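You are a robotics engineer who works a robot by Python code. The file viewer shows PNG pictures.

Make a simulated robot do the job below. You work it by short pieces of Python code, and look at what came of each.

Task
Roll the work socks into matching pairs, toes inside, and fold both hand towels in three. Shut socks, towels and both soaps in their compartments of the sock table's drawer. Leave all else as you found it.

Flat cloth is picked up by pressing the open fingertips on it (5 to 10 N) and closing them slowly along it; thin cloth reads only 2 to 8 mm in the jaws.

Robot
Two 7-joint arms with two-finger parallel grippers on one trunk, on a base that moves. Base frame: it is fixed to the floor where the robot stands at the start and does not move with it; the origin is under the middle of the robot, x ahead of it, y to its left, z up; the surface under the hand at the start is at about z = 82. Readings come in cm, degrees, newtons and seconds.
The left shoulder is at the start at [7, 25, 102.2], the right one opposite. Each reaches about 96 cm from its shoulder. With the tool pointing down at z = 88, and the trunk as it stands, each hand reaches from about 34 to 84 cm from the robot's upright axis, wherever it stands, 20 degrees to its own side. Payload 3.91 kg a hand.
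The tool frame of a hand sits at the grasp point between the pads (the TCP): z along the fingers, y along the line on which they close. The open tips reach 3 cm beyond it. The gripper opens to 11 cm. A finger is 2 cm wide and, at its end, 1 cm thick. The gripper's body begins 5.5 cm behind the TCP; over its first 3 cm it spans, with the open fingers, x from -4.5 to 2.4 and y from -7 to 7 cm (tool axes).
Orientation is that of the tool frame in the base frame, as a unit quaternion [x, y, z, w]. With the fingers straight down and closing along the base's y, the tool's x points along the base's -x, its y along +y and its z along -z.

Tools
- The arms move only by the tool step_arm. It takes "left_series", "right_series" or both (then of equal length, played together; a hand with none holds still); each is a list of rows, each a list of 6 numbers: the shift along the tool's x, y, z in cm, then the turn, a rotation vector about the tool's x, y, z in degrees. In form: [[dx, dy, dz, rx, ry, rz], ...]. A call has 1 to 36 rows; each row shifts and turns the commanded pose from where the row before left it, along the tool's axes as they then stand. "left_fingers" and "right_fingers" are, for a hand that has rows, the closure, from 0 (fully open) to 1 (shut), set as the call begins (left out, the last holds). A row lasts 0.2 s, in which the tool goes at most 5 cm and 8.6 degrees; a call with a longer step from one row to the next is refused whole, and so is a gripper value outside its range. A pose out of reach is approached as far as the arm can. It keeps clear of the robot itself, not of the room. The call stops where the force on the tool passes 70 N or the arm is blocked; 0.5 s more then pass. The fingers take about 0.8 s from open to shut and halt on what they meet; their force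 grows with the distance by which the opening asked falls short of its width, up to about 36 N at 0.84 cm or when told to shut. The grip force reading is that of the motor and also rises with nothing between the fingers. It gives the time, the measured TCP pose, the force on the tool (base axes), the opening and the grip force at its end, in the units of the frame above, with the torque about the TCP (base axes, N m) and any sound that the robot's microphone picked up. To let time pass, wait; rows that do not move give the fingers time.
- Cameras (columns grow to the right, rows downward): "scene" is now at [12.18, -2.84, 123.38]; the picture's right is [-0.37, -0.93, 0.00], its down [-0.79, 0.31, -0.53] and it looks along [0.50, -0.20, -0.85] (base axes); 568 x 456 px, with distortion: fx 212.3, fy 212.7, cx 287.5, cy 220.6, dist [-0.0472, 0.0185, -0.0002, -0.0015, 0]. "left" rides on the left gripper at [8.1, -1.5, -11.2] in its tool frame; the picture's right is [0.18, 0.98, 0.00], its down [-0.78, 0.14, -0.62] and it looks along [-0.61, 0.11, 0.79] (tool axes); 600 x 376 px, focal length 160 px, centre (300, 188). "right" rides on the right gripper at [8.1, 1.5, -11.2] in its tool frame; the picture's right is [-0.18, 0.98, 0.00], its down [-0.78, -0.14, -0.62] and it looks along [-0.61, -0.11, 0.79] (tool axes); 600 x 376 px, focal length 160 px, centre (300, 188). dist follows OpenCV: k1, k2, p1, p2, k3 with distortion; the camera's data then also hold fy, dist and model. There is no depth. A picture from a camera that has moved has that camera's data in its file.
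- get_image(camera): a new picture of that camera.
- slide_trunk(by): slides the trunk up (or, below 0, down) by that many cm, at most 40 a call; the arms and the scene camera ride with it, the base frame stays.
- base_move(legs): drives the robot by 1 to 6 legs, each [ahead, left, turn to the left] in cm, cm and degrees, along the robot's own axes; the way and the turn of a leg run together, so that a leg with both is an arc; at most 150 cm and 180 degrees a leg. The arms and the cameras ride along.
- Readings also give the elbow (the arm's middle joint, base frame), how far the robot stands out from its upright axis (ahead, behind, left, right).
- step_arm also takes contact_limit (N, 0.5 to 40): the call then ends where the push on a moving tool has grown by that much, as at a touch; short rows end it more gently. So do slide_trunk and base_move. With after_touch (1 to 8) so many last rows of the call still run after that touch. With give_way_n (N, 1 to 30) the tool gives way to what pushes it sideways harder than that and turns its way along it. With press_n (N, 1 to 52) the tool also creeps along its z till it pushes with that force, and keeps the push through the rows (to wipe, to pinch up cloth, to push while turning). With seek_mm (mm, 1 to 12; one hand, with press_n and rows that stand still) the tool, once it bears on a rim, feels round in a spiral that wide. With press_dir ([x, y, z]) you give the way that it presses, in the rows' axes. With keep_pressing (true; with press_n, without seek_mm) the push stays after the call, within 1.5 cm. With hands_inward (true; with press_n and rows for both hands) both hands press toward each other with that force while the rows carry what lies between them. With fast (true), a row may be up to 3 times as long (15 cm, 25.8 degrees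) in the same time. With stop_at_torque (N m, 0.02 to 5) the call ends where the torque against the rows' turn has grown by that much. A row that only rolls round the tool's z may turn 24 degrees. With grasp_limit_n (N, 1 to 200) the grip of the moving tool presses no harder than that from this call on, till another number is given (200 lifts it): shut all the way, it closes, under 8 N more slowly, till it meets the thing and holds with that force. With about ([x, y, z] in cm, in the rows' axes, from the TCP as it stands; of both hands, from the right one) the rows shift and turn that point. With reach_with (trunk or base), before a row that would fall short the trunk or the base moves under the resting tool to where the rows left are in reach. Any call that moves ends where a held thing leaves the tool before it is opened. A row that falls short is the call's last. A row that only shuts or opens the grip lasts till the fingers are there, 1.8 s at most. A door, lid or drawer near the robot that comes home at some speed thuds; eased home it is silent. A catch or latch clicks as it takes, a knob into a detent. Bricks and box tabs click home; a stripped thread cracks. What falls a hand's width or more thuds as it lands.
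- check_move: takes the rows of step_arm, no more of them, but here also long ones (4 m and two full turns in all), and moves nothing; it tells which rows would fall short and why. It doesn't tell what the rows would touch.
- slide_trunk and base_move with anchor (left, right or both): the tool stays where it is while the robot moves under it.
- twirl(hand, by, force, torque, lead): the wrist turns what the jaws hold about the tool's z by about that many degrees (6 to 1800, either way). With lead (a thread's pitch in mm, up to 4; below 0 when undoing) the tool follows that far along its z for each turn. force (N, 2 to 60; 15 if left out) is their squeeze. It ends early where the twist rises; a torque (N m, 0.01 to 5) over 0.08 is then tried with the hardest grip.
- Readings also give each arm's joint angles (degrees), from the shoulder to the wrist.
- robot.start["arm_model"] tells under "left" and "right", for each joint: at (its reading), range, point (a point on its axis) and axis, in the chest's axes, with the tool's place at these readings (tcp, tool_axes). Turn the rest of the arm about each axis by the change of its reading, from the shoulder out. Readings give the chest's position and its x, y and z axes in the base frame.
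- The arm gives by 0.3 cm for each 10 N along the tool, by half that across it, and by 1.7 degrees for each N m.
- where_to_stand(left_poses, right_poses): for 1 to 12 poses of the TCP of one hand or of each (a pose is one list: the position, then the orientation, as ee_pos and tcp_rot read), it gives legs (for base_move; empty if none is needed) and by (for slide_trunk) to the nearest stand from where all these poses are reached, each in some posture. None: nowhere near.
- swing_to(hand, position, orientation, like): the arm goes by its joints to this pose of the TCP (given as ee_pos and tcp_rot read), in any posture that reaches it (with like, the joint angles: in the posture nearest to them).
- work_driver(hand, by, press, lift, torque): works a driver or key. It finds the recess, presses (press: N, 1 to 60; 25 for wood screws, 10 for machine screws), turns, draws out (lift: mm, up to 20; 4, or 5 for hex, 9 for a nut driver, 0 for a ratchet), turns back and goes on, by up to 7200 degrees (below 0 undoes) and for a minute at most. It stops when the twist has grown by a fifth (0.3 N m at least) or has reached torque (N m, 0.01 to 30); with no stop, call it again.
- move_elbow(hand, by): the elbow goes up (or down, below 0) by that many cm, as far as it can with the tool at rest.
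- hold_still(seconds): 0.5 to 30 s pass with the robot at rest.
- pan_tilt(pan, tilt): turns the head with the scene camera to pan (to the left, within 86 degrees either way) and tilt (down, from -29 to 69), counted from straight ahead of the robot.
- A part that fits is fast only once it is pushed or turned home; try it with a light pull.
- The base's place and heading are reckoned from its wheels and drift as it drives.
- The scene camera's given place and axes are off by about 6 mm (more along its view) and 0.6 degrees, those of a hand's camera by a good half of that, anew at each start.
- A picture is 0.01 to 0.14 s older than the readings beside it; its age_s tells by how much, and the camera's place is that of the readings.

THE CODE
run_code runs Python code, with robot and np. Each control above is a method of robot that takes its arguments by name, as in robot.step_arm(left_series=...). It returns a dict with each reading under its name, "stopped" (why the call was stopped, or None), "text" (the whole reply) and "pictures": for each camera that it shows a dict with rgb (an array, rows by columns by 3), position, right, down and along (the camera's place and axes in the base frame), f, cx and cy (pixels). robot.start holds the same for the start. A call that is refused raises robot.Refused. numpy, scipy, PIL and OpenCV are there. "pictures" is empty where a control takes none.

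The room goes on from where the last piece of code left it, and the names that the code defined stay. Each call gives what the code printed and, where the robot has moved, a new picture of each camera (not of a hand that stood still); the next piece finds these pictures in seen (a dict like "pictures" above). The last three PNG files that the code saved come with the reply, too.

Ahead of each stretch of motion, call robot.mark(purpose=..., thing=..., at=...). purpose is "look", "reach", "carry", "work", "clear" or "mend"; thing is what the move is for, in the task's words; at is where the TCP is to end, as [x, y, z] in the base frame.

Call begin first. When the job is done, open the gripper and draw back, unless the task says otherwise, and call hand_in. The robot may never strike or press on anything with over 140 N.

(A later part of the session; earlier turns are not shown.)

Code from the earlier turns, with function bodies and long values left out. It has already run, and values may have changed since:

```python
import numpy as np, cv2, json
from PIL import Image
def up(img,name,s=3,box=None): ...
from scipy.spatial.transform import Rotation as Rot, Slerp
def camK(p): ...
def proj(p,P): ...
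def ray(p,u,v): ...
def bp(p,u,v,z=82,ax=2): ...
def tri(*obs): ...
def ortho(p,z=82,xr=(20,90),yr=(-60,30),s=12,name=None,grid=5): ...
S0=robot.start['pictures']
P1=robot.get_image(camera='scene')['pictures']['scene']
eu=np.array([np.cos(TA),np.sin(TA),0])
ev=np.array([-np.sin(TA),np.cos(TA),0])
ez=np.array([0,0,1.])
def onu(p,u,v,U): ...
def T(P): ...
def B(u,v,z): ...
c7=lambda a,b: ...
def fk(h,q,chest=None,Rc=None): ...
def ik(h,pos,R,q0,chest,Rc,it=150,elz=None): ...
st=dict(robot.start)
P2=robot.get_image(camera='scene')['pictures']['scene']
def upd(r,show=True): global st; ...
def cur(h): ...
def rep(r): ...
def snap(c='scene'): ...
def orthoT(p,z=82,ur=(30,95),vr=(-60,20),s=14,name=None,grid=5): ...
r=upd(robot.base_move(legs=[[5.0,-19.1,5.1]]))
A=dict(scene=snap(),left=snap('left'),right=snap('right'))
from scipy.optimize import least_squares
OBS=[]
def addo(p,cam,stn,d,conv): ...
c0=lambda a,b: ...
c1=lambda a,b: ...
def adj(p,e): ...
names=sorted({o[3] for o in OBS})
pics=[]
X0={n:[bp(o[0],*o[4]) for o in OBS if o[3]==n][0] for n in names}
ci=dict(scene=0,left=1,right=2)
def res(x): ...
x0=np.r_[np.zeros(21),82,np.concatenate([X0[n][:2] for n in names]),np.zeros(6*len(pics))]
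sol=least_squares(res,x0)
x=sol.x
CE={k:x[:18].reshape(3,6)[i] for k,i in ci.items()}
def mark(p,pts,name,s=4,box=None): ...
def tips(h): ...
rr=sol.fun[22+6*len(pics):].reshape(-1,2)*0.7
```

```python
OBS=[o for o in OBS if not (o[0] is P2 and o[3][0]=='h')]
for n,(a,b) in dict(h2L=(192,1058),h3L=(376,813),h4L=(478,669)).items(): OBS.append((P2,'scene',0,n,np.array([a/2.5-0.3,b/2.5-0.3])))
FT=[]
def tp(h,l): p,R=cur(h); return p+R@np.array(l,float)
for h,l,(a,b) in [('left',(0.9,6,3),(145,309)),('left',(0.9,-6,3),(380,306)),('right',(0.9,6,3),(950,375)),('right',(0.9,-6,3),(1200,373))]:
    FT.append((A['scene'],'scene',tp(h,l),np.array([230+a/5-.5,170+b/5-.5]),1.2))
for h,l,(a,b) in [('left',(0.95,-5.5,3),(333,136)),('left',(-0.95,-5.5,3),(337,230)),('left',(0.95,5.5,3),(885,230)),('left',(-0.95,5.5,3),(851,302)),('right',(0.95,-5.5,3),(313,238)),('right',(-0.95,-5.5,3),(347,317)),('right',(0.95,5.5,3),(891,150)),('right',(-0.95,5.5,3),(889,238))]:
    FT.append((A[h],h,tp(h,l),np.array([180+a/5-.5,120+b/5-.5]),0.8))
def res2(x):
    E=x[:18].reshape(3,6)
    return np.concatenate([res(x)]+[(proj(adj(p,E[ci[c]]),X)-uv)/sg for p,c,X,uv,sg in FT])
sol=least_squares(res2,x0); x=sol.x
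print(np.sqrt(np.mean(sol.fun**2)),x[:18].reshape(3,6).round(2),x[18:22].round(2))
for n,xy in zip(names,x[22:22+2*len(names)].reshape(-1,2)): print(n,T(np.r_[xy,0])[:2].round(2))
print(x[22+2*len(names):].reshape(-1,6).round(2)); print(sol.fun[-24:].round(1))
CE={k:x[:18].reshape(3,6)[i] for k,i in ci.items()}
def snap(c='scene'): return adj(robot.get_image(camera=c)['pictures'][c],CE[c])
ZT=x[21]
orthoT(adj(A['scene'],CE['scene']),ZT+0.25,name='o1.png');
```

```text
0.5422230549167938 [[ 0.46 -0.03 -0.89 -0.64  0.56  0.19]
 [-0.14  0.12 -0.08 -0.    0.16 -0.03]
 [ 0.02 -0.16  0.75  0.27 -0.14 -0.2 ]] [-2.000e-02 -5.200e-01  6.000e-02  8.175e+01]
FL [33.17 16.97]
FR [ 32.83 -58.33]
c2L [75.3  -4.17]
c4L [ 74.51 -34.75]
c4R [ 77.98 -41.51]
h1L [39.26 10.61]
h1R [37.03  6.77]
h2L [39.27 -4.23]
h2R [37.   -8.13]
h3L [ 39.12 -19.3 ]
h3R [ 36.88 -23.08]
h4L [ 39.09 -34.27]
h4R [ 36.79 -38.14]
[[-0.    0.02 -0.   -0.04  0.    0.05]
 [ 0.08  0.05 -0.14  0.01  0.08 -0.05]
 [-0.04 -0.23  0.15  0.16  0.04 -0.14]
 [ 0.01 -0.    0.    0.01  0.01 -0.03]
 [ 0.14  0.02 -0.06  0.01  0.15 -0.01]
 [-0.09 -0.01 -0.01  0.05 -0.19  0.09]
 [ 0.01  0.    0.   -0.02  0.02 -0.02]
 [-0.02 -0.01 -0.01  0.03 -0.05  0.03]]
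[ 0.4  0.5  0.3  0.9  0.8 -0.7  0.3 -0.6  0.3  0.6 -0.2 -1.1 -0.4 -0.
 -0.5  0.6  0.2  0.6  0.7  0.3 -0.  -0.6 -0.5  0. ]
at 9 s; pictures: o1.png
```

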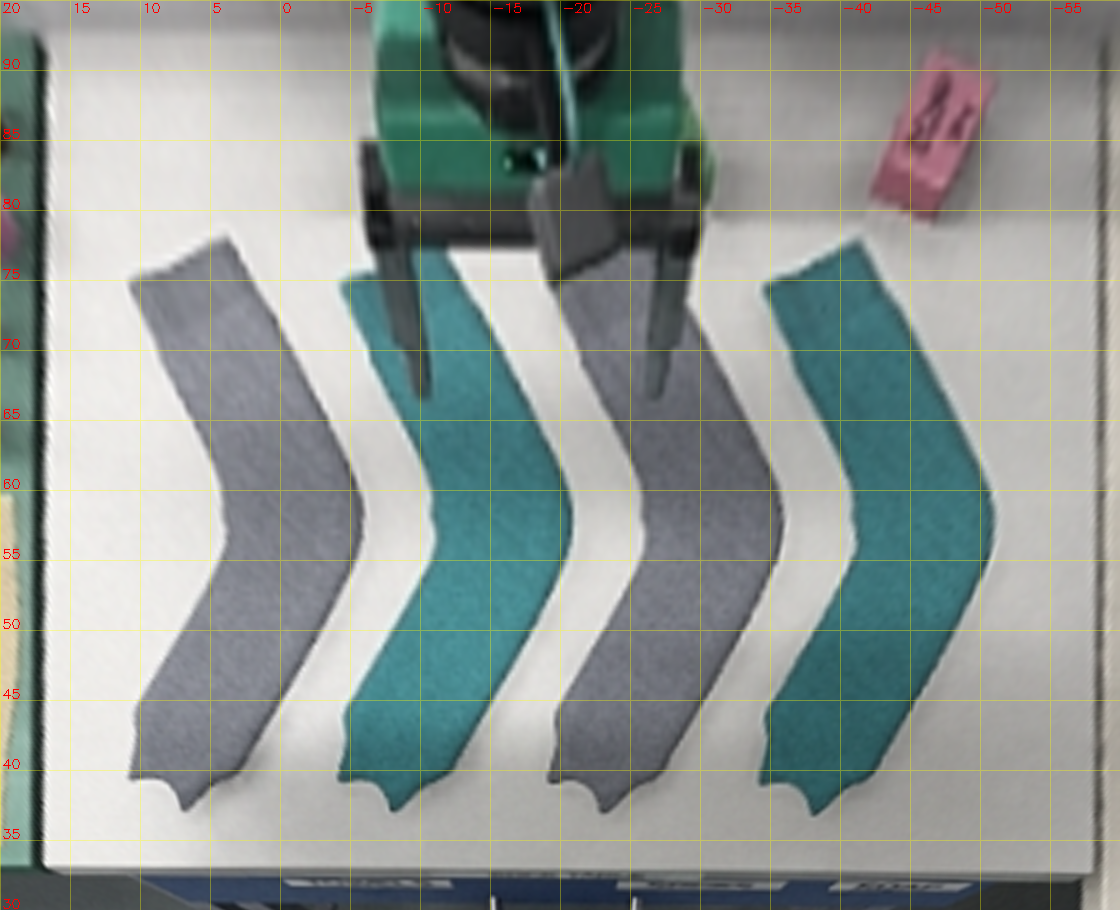

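```python
RT=np.stack([eu,ev,ez],1)
D0=np.array([[-1,0,0],[0,1,0],[0,0,-1.]])
def Rz(a): return Rot.from_euler('z',a,degrees=True).as_matrix()
def Rx(a): return Rot.from_euler('x',a,degrees=True).as_matrix()
def Ry(a): return Rot.from_euler('y',a,degrees=True).as_matrix()
def ori(yaw=0,rx=0,ry=0): return RT@Rz(yaw)@D0@Rx(rx)@Ry(ry)
def W(u,v,z,R):  # pose given by the middle of the fingertips, table frame
    return (B(u,v,z)-3*R[:,2],R)
from scipy.interpolate import PchipInterpolator
def ang(Ra,Rb): return np.degrees(np.linalg.norm(Rot.from_matrix(Ra.T@Rb).as_rotvec()))
def plan(wps,v=4.0,w=7.5,ease=True,n=None):
    """wps: dict hand->list of poses (same count). returns dict hand->list of poses per row"""
    P={h:[cur(h)]+list(l) for h,l in wps.items()}; m=len(next(iter(P.values())))
    d=[max(max(np.linalg.norm(P[h][i+1][0]-P[h][i][0])/v,ang(P[h][i][1],P[h][i+1][1])/w,1e-3) for h in P) for i in range(m-1)]
    t=np.r_[0,np.cumsum(d)]; N=n or max(1,int(np.ceil(t[-1]*(1.12 if ease else 1))))
    while True:
        f=np.arange(1,N+1)/N
        if ease: f=f-0.45*np.sin(2*np.pi*f)/(2*np.pi)*(np.abs(np.cos(np.pi*f))**2)
        ts=np.clip(f*t[-1],0,t[-1]); out={}; ok=True
        for h in P:
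            Rs=Slerp(t,Rot.from_matrix([p[1] for p in P[h]]))(ts).as_matrix()
            tipp=np.array([p[0]+3*p[1][:,2] for p in P[h]])
            ps=PchipInterpolator(t,tipp)(ts)-3*Rs[:,:,2]
            out[h]=list(zip(ps,Rs)); rw=np.array(rows(h,out[h]))
            if np.linalg.norm(rw[:,:3],axis=1).max()>4.95 or np.linalg.norm(rw[:,3:],axis=1).max()>8.5: ok=False
        if ok: return out
        N+=1
def rows(h,poses,start=None):
    p,R=start or cur(h); out=[]
    for q,S in poses:
        out.append(np.r_[R.T@(q-p),np.degrees(Rot.from_matrix(R.T@S).as_rotvec())].round(4).tolist()); p,R=q,S
    return out
def clo(w): return float(np.clip(1-w/11,0,1))
def chk(wps,**k):
    pl=plan(wps,**k); n=len(next(iter(pl.values())))
    if n>36: pl={h:[l[i] for i in np.unique(np.linspace(0,n-1,36).round().astype(int))] for h,l in pl.items()}
    r=robot.check_move(**{h+'_series':rows(h,pl[h]) for h in pl}); print(n,'rows:',r['text']); return r
def go(wps,v=4.0,w=7.5,ease=True,L=None,Rr=None,hold=0,show=True,n=None,**kw):
    pl=plan(wps,v,w,ease,n); rw={h:rows(h,pl[h])+[[0]*6]*hold for h in pl}; n=len(next(iter(rw.values())))
    k=int(np.ceil(n/36)); cuts=np.linspace(0,n,k+1).round().astype(int)
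    for a,b in zip(cuts[:-1],cuts[1:]):
        args={h+'_series':rw[h][a:b] for h in rw}
        if L is not None: args['left_fingers']=clo(L)
        if Rr is not None: args['right_fingers']=clo(Rr)
        r=upd(robot.step_arm(**args,**kw),False)
        if r['stopped']: break
    if show or r['stopped']: rep(r)
    return r
def mk(purpose,thing,pose): robot.mark(purpose=purpose,thing=thing,at=np.round(pose[0],1).tolist())
ZT=81.75
wp={'left':[W(45.1,-40.1,ZT+2.5,ori(-29))],'right':[W(70,-41.3,ZT+2.5,ori(27))]}
chk(wp)
wp2={'left':wp['left']+[W(45.1,-35,ZT+11,ori(-29)),W(45.1,-10.1,ZT+1,ori(-29))],'right':wp['right']+[W(70,-36,ZT+11,ori(27)),W(70,-11.3,ZT+1,ori(27))]}
c=chk(wp2); print(c.keys())
```

```text
9 rows: every row is in reach
20 rows: every row is in reach
dict_keys(['stopped', 'text', 'every row is in reach', 'pictures'])
at 9 s; pictures: scene
```

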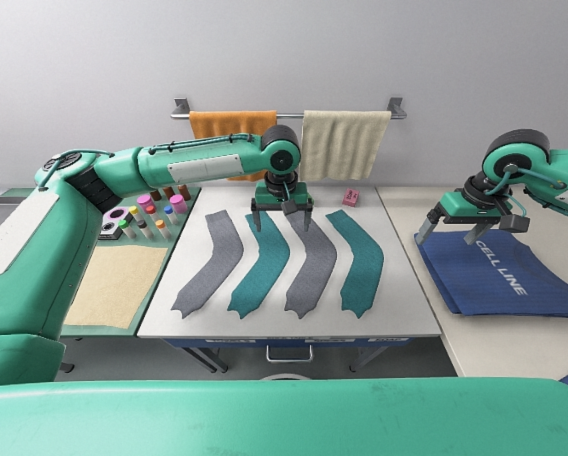

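```python
mk('reach','right teal sock',wp['left'][0])
r=go(wp,L=4.4,Rr=4.4)
def views(z=None,ur=(30,95),vr=(-60,20),s=14,cams=('scene',)):
    out={}
    for c in cams:
        out[c]=snap(c); orthoT(out[c],ZT+0.25 if z is None else z,ur,vr,s,'o_%s.png'%c)
    return out
V=views(cams=('left','right'),ur=(32,82),vr=(-58,-22),s=18)
```

```text
t 11.9 stopped None
  left T [ 45.06 -39.92  87.38] tip [ 45.07 -39.92  84.38] z [ 0.  0. -1.] y [0.49 0.87 0.  ] F [-0.3, -0.3, -0.1] w 4.41 g 0.1 q [82, -10, -94, 90, 81, -88, 72] el [ 50.  -3. 108.]
  right T [ 69.95 -41.26  87.38] tip [ 69.94 -41.26  84.38] z [-0.  0. -1.] y [-0.45  0.89  0.  ] F [0.0, 0.0, 0.0] w 4.41 g 0.0 q [85, 38, -94, 86, -93, 83, -159] el [ 43. -67. 111.]
   ["left joints allow a turn about the tool's z of: [240.0, -100.0]", "right joints allow a turn about the tool's z of: [330.0, -10.0]"]
at 12 s; pictures: scene, right, left, o_left.png, o_right.png
```

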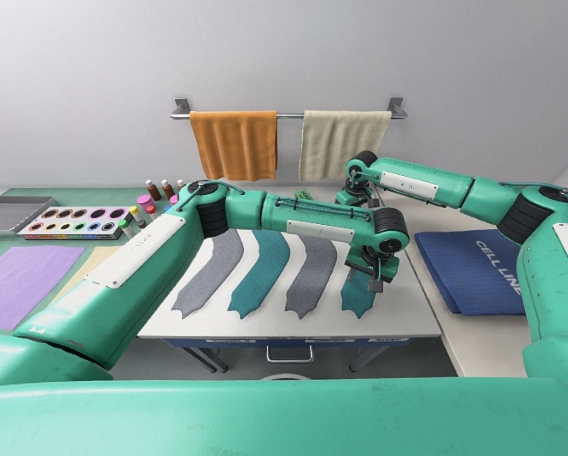

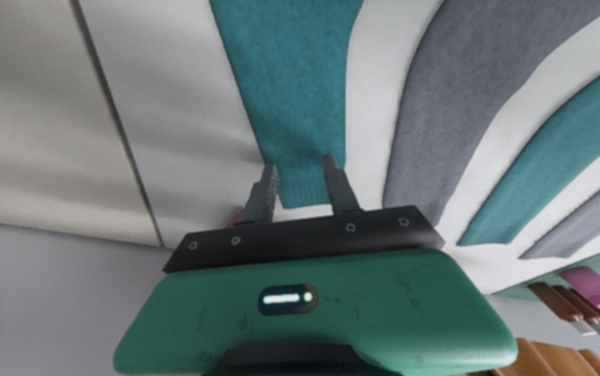

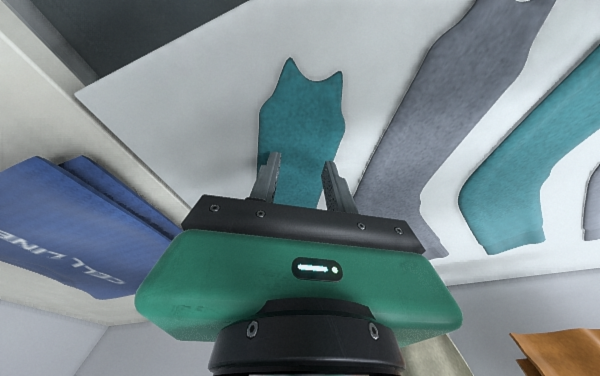

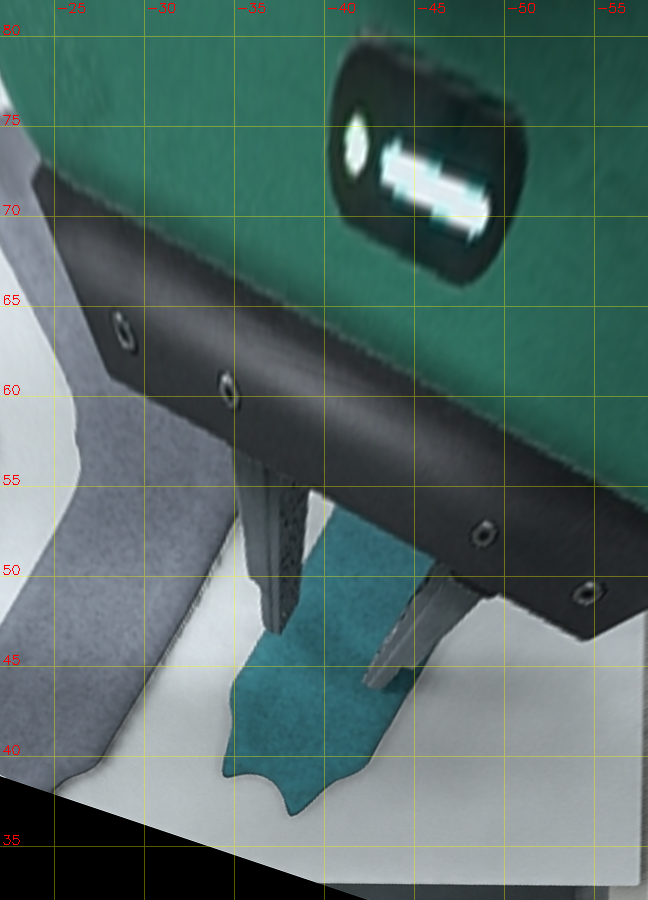

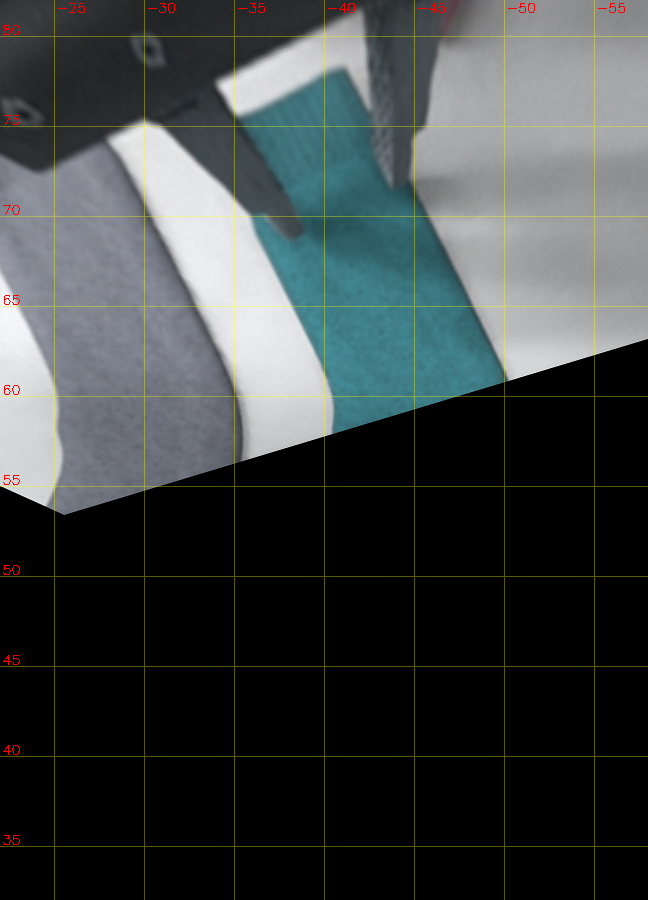

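```python
Z=[0]*6
mk('reach','right teal sock',W(45.1,-40.1,ZT,ori(-29)))
r=upd(robot.step_arm(left_series=[[0,0,1,0,0,0],[0,0,0.6,0,0,0]]+[[0,0,0.3,0,0,0]]*5,right_series=[[0,0,1,0,0,0],[0,0,0.6,0,0,0]]+[[0,0,0.3,0,0,0]]*5,contact_limit=3))
r=upd(robot.step_arm(left_series=[Z]*4,right_series=[Z]*4,press_n=7))
```

```text
t 13.5 stopped stopped in row 4 (right hand): the force on the tool changed by as much as was asked; the commanded pose now lies on the row's line, as far along as the tool got
  left T [ 44.99 -39.97  85.64] tip [ 45.   -39.96  82.64] z [ 0.  0. -1.] y [0.49 0.87 0.  ] F [0.0, -0.3, -0.3] w 4.41 g 0.1 q [80, -10, -95, 90, 80, -87, 72] el [ 49.  -3. 107.]
  right T [ 69.95 -41.21  85.79] tip [ 69.95 -41.21  82.79] z [-0.  0. -1.] y [-0.45  0.89  0.  ] F [0.0, -0.5, 2.1] w 4.41 g 0.1 q [84, 38, -94, 86, -94, 82, -159] el [ 44. -67. 110.]
   ["left joints allow a turn about the tool's z of: [240.0, -100.0]", "right joints allow a turn about the tool's z of: [330.0, -10.0]", "stopped in row 4 (right hand): the force on the tool changed by as much as was asked; the commanded pose now lies on the row's line, as far along as the tool got"]
t 14.4 stopped None
  left T [ 45.01 -39.94  85.13] tip [ 45.02 -39.94  82.13] z [ 0. -0. -1.] y [0.49 0.87 0.  ] F [0.2, 0.1, 8.2] w 4.41 g 0.0 q [80, -10, -95, 89, 79, -86, 71] el [ 49.  -3. 107.]
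  right T [ 69.94 -41.24  85.75] tip [ 69.95 -41.23  82.75] z [ 0.  0. -1.] y [-0.45  0.89  0.  ] F [0.2, 0.6, 5.6] w 4.41 g 0.1 q [84, 38, -94, 85, -94, 82, -159] el [ 44. -67. 110.]
   ["left joints allow a turn about the tool's z of: [240.0, -100.0]", "right joints allow a turn about the tool's z of: [330.0, -10.0]"]
at 14 s; pictures: scene, right, left
```

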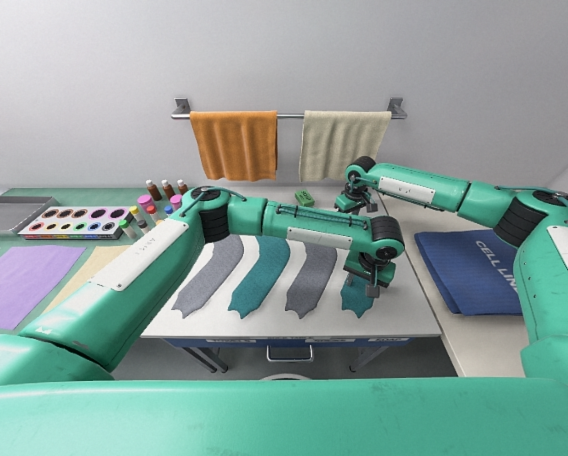

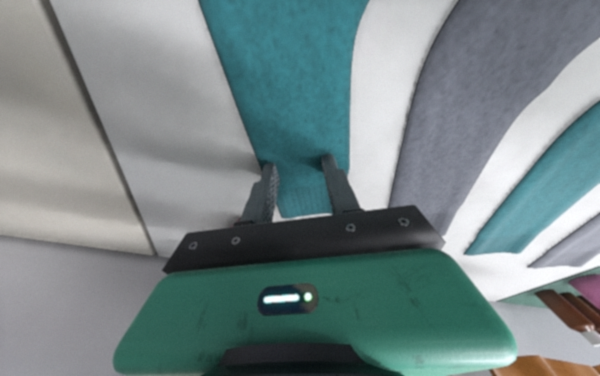

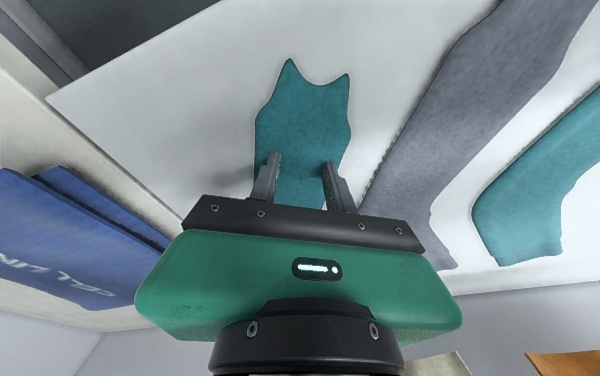

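```python
mk('work','pinch up the teal sock',cur('left'))
for w in (3.2,2.0,0):
    r=upd(robot.step_arm(left_series=[Z]*2,right_series=[Z]*2,left_fingers=clo(w),right_fingers=clo(w),press_n=7))
up(snap('left')['rgb'],'l.png',4,(180,30,440,240)); up(snap('right')['rgb'],'r.png',4,(180,30,440,240))
```

```text
t 15.4 stopped None
  left T [ 44.99 -39.97  85.14] tip [ 45.   -39.98  82.14] z [ 0.   -0.01 -1.  ] y [ 0.49  0.87 -0.  ] F [0.0, 0.0, 7.0] w 3.12 g 0.4 q [80, -10, -95, 89, 79, -86, 72] el [ 49.  -3. 107.]
  right T [ 69.94 -41.23  85.74] tip [ 69.95 -41.23  82.74] z [ 0.  0. -1.] y [-0.45  0.89 -0.  ] F [0.3, -0.1, 6.7] w 3.14 g 0.2 q [84, 38, -94, 86, -95, 82, -159] el [ 44. -67. 111.]
   ["left joints allow a turn about the tool's z of: [240.0, -100.0]", "right joints allow a turn about the tool's z of: [330.0, -10.0]"]
t 16.5 stopped None
  left T [ 45.02 -40.01  85.15] tip [ 45.03 -40.02  82.15] z [ 0. -0. -1.] y [ 0.49  0.87 -0.  ] F [-0.3, -0.1, 6.7] w 1.84 g 0.0 q [80, -10, -95, 89, 80, -86, 71] el [ 49.  -3. 107.]
  right T [ 69.95 -41.24  85.74] tip [ 69.96 -41.25  82.74] z [ 0. -0. -1.] y [-0.45  0.89 -0.  ] F [-0.6, 0.4, 7.0] w 1.86 g 0.8 q [84, 38, -94, 86, -95, 82, -159] el [ 44. -67. 111.]
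   ["left joints allow a turn about the tool's z of: [240.0, -100.0]", "right joints allow a turn about the tool's z of: [330.0, -10.0]"]
t 21.9 stopped None
  left T [ 45.02 -40.01  85.15] tip [ 45.03 -40.02  82.15] z [ 0. -0. -1.] y [ 0.49  0.87 -0.  ] F [0.0, 0.0, 7.1] w 0.32 g 35.7 q [80, -10, -95, 89, 80, -86, 71] el [ 49.  -3. 107.]
  right T [ 69.96 -41.24  85.74] tip [ 69.98 -41.24  82.74] z [ 0.01  0.   -1.  ] y [-0.45  0.89 -0.  ] F [-0.4, 0.7, 6.3] w 0.36 g 12.2 q [84, 38, -94, 86, -95, 81, -159] el [ 44. -67. 110.]
   ["left joints allow a turn about the tool's z of: [240.0, -100.0]", "right joints allow a turn about the tool's z of: [330.0, -10.0]"]
at 22 s; pictures: scene, right, left, l.png, r.png
```

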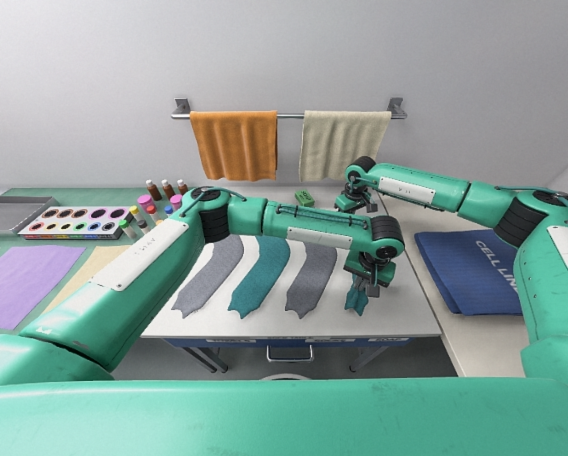

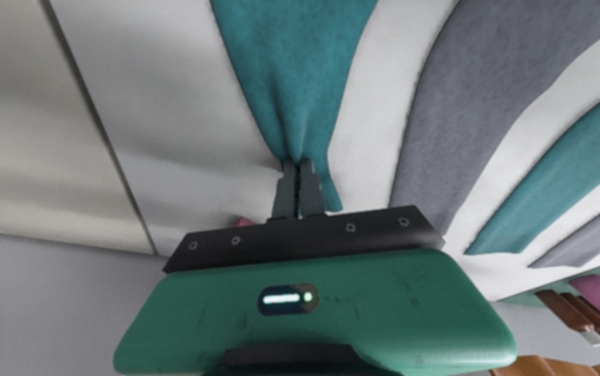

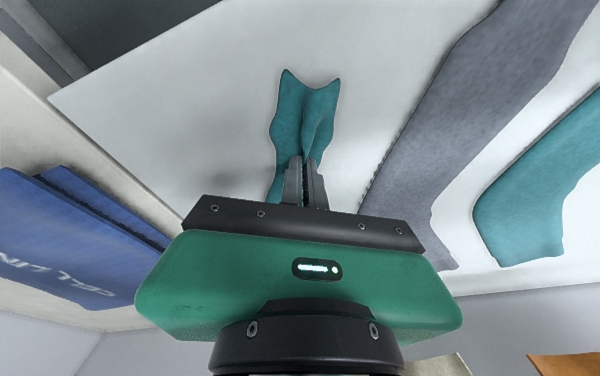

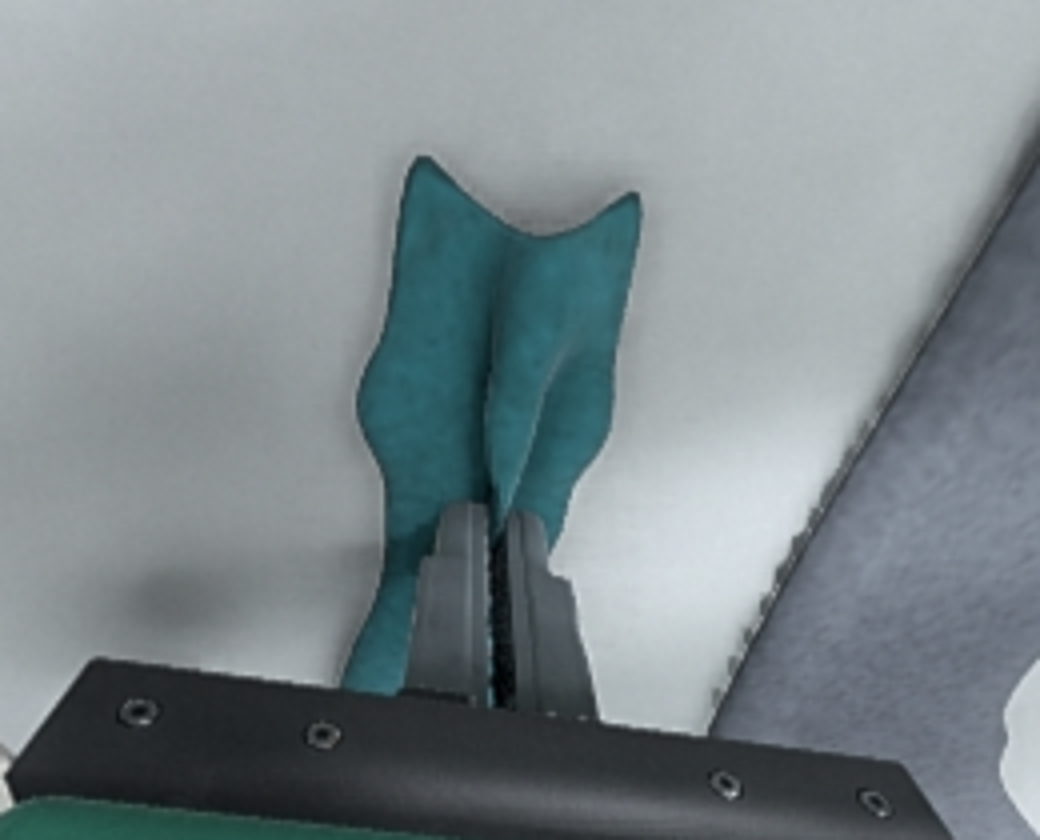

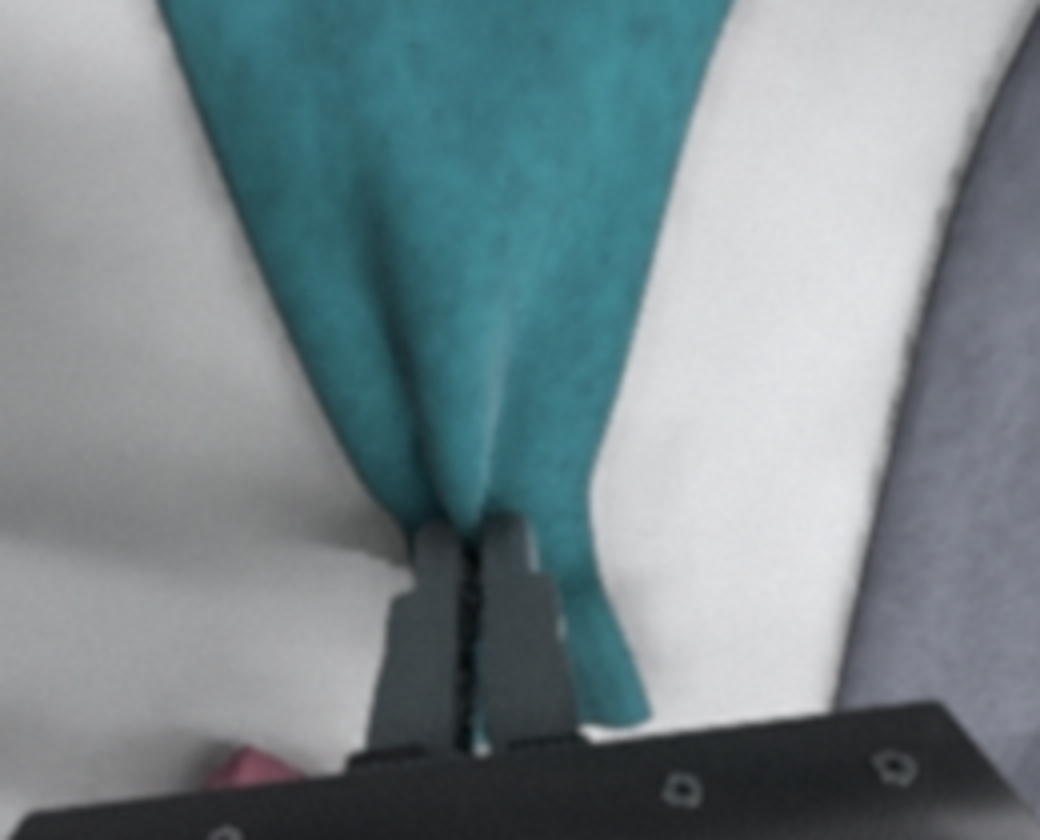

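```python
def rep(r):
    print('t',r.get('t'),'stopped',r.get('stopped'))
    for h in('left','right'):
        if h+'_ee_pos' in r:
            p,R=cur(h)
            print(' ',h,'tip',T(p+3*R[:,2]).round(2),'z',T(R[:,2]).round(2),'y',T(R[:,1]).round(2),'F',r[h+'_ft_force'],'w',r[h+'_width'],'g',r[h+'_gripper_force'],'q',np.round(r[h+'_joint angles']).astype(int).tolist(),'el',T(r[h+'_elbow']).round(0))
    known=('t:','left_','right_','trunk travel','robot x','stands out','chest ','head pan','left joints allow','right joints allow','stopped')
    ex=[l for l in r['text'].split('\n') if not l.startswith(known)]
    if ex: print('  ',ex)
ZL,ZR=82.1,82.7
wp={'left':[W(45.1,-39.7,ZL+5,ori(-29)),W(45.1,-34,ZL+11,ori(-29)),W(45.1,-18,ZL+11.5,ori(-29))],'right':[W(70,-41,ZR+5,ori(27)),W(70,-35.3,ZR+11,ori(27)),W(70,-19.3,ZR+11.5,ori(27))]}
mk('carry','teal sock onto its mate',wp['left'][-1])
r=go(wp,v=2.8)
up(snap('left')['rgb'],'l.png',2.5); up(snap('right')['rgb'],'r.png',2.5); up(snap()['rgb'],'s.png',5,(150,130,450,350))
```

```text
t 25.4 stopped None
  left tip [ 45.06 -17.89  93.36] z [-0.  0. -1.] y [0.48 0.87 0.  ] F [0.2, -0.1, 0.0] w 0.32 g 35.7 q [86, 21, -85, 121, 88, -95, 71] el [ 49.  19. 112.]
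  right tip [ 70.09 -19.2   93.78] z [-0. -0. -1.] y [-0.45  0.89  0.  ] F [-0.1, 0.1, 0.0] w 0.36 g 11.6 q [91, 13, -90, 75, -90, 91, -145] el [ 50. -51. 116.]
at 26 s; pictures: scene, right, left, l.png, r.png, s.png
```

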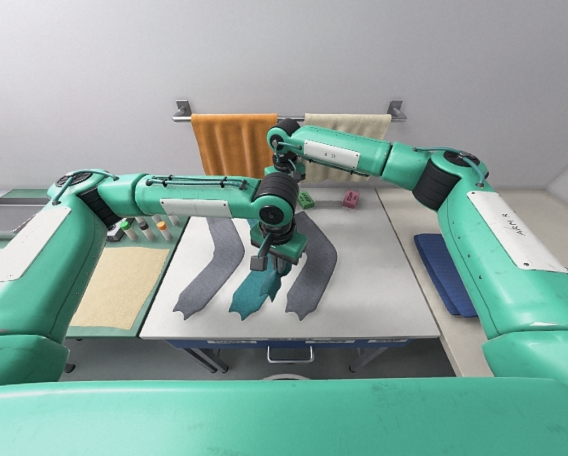

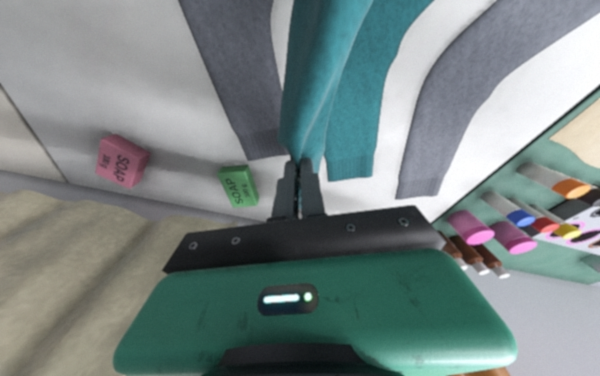

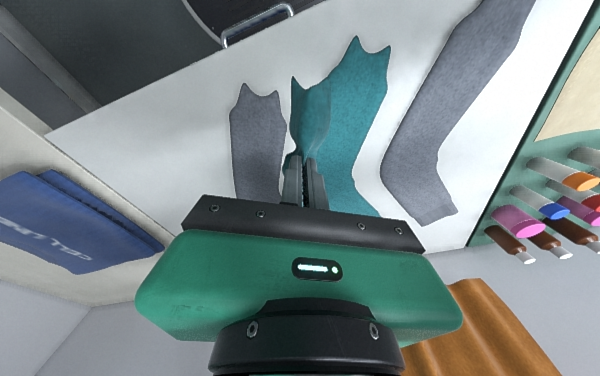

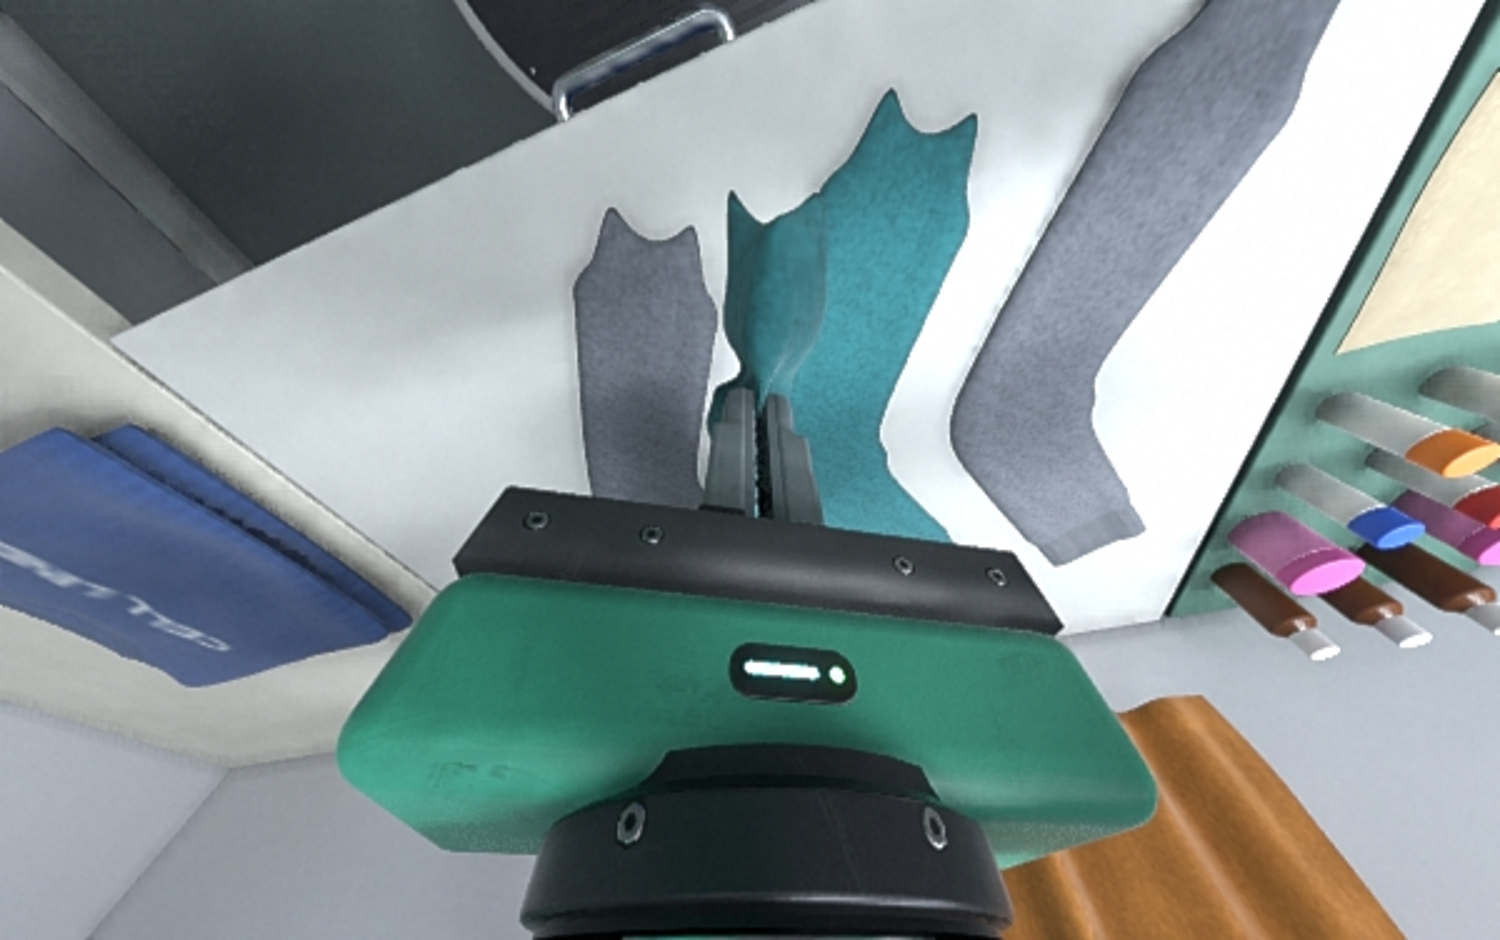

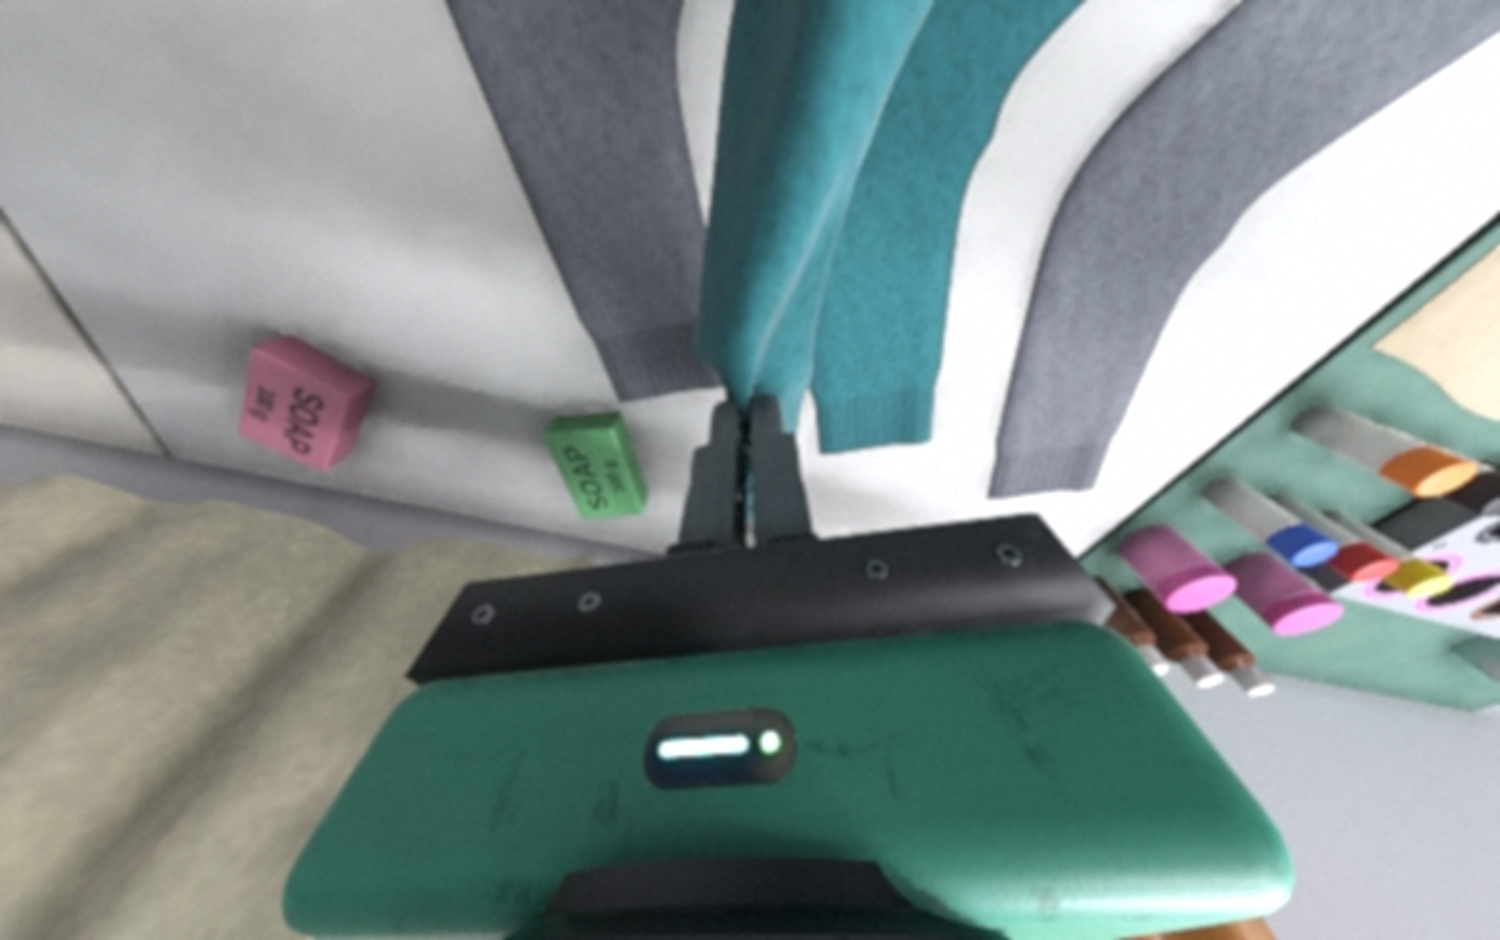

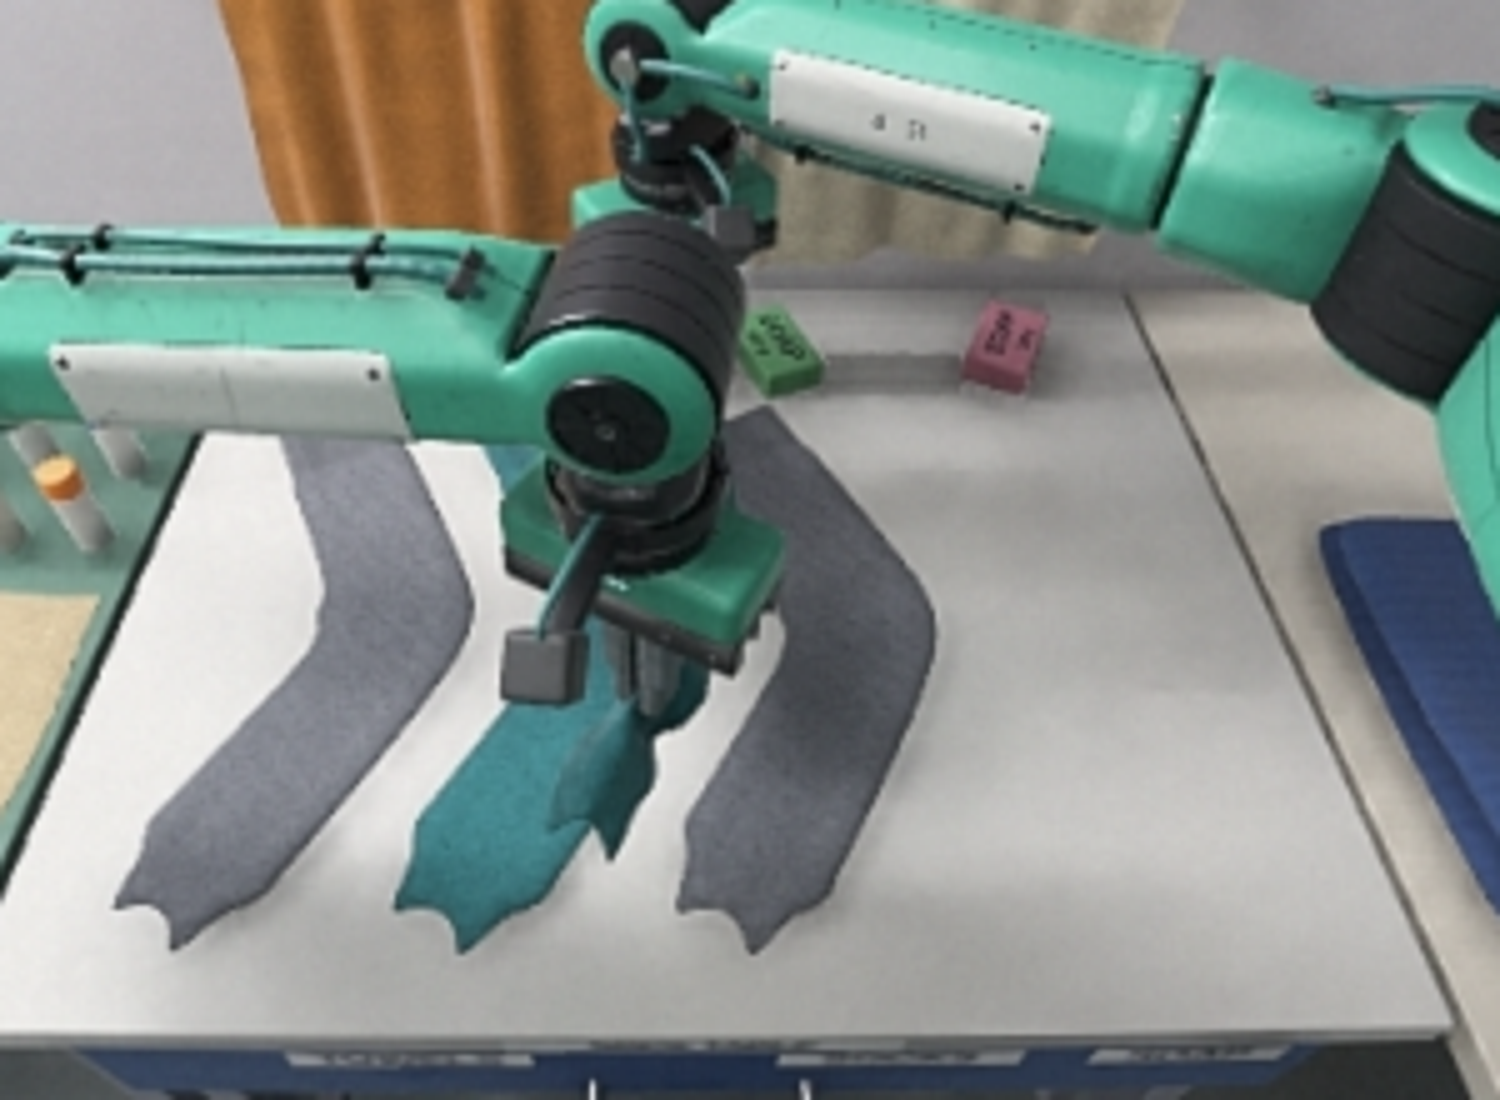

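```python
tl=np.array([45.25,-10.0]); tr=np.array([70.3,-11.15])
arc=[(-7,8),(-3.2,5.2),(-0.6,2.4),(0,0.9)]
wp={'left':[W(tl[0],tl[1]+a,ZL+b,ori(-29)) for a,b in arc],'right':[W(tr[0],tr[1]+a,ZR+b,ori(27)) for a,b in arc]}
mk('carry','teal sock onto its mate',wp['left'][-1])
r=go(wp,v=1.8)
up(snap('left')['rgb'],'l.png',2.5); up(snap('right')['rgb'],'r.png',2.5); up(snap()['rgb'],'s.png',5,(150,130,450,350))
```

```text
t 28.7 stopped None
  left tip [ 45.21 -10.08  83.01] z [-0.   -0.01 -1.  ] y [ 0.48  0.88 -0.01] F [0.4, 0.1, 0.3] w 0.32 g 36.3 q [76, 34, -92, 126, 75, -88, 63] el [ 44.  27. 107.]
  right tip [ 70.34 -11.22  83.58] z [ 0. -0. -1.] y [-0.45  0.89 -0.  ] F [-0.1, 0.2, 0.4] w 0.36 g 11.5 q [83, 1, -94, 63, -95, 84, -145] el [ 51. -43. 110.]
at 29 s; pictures: scene, right, left, l.png, r.png, s.png
```

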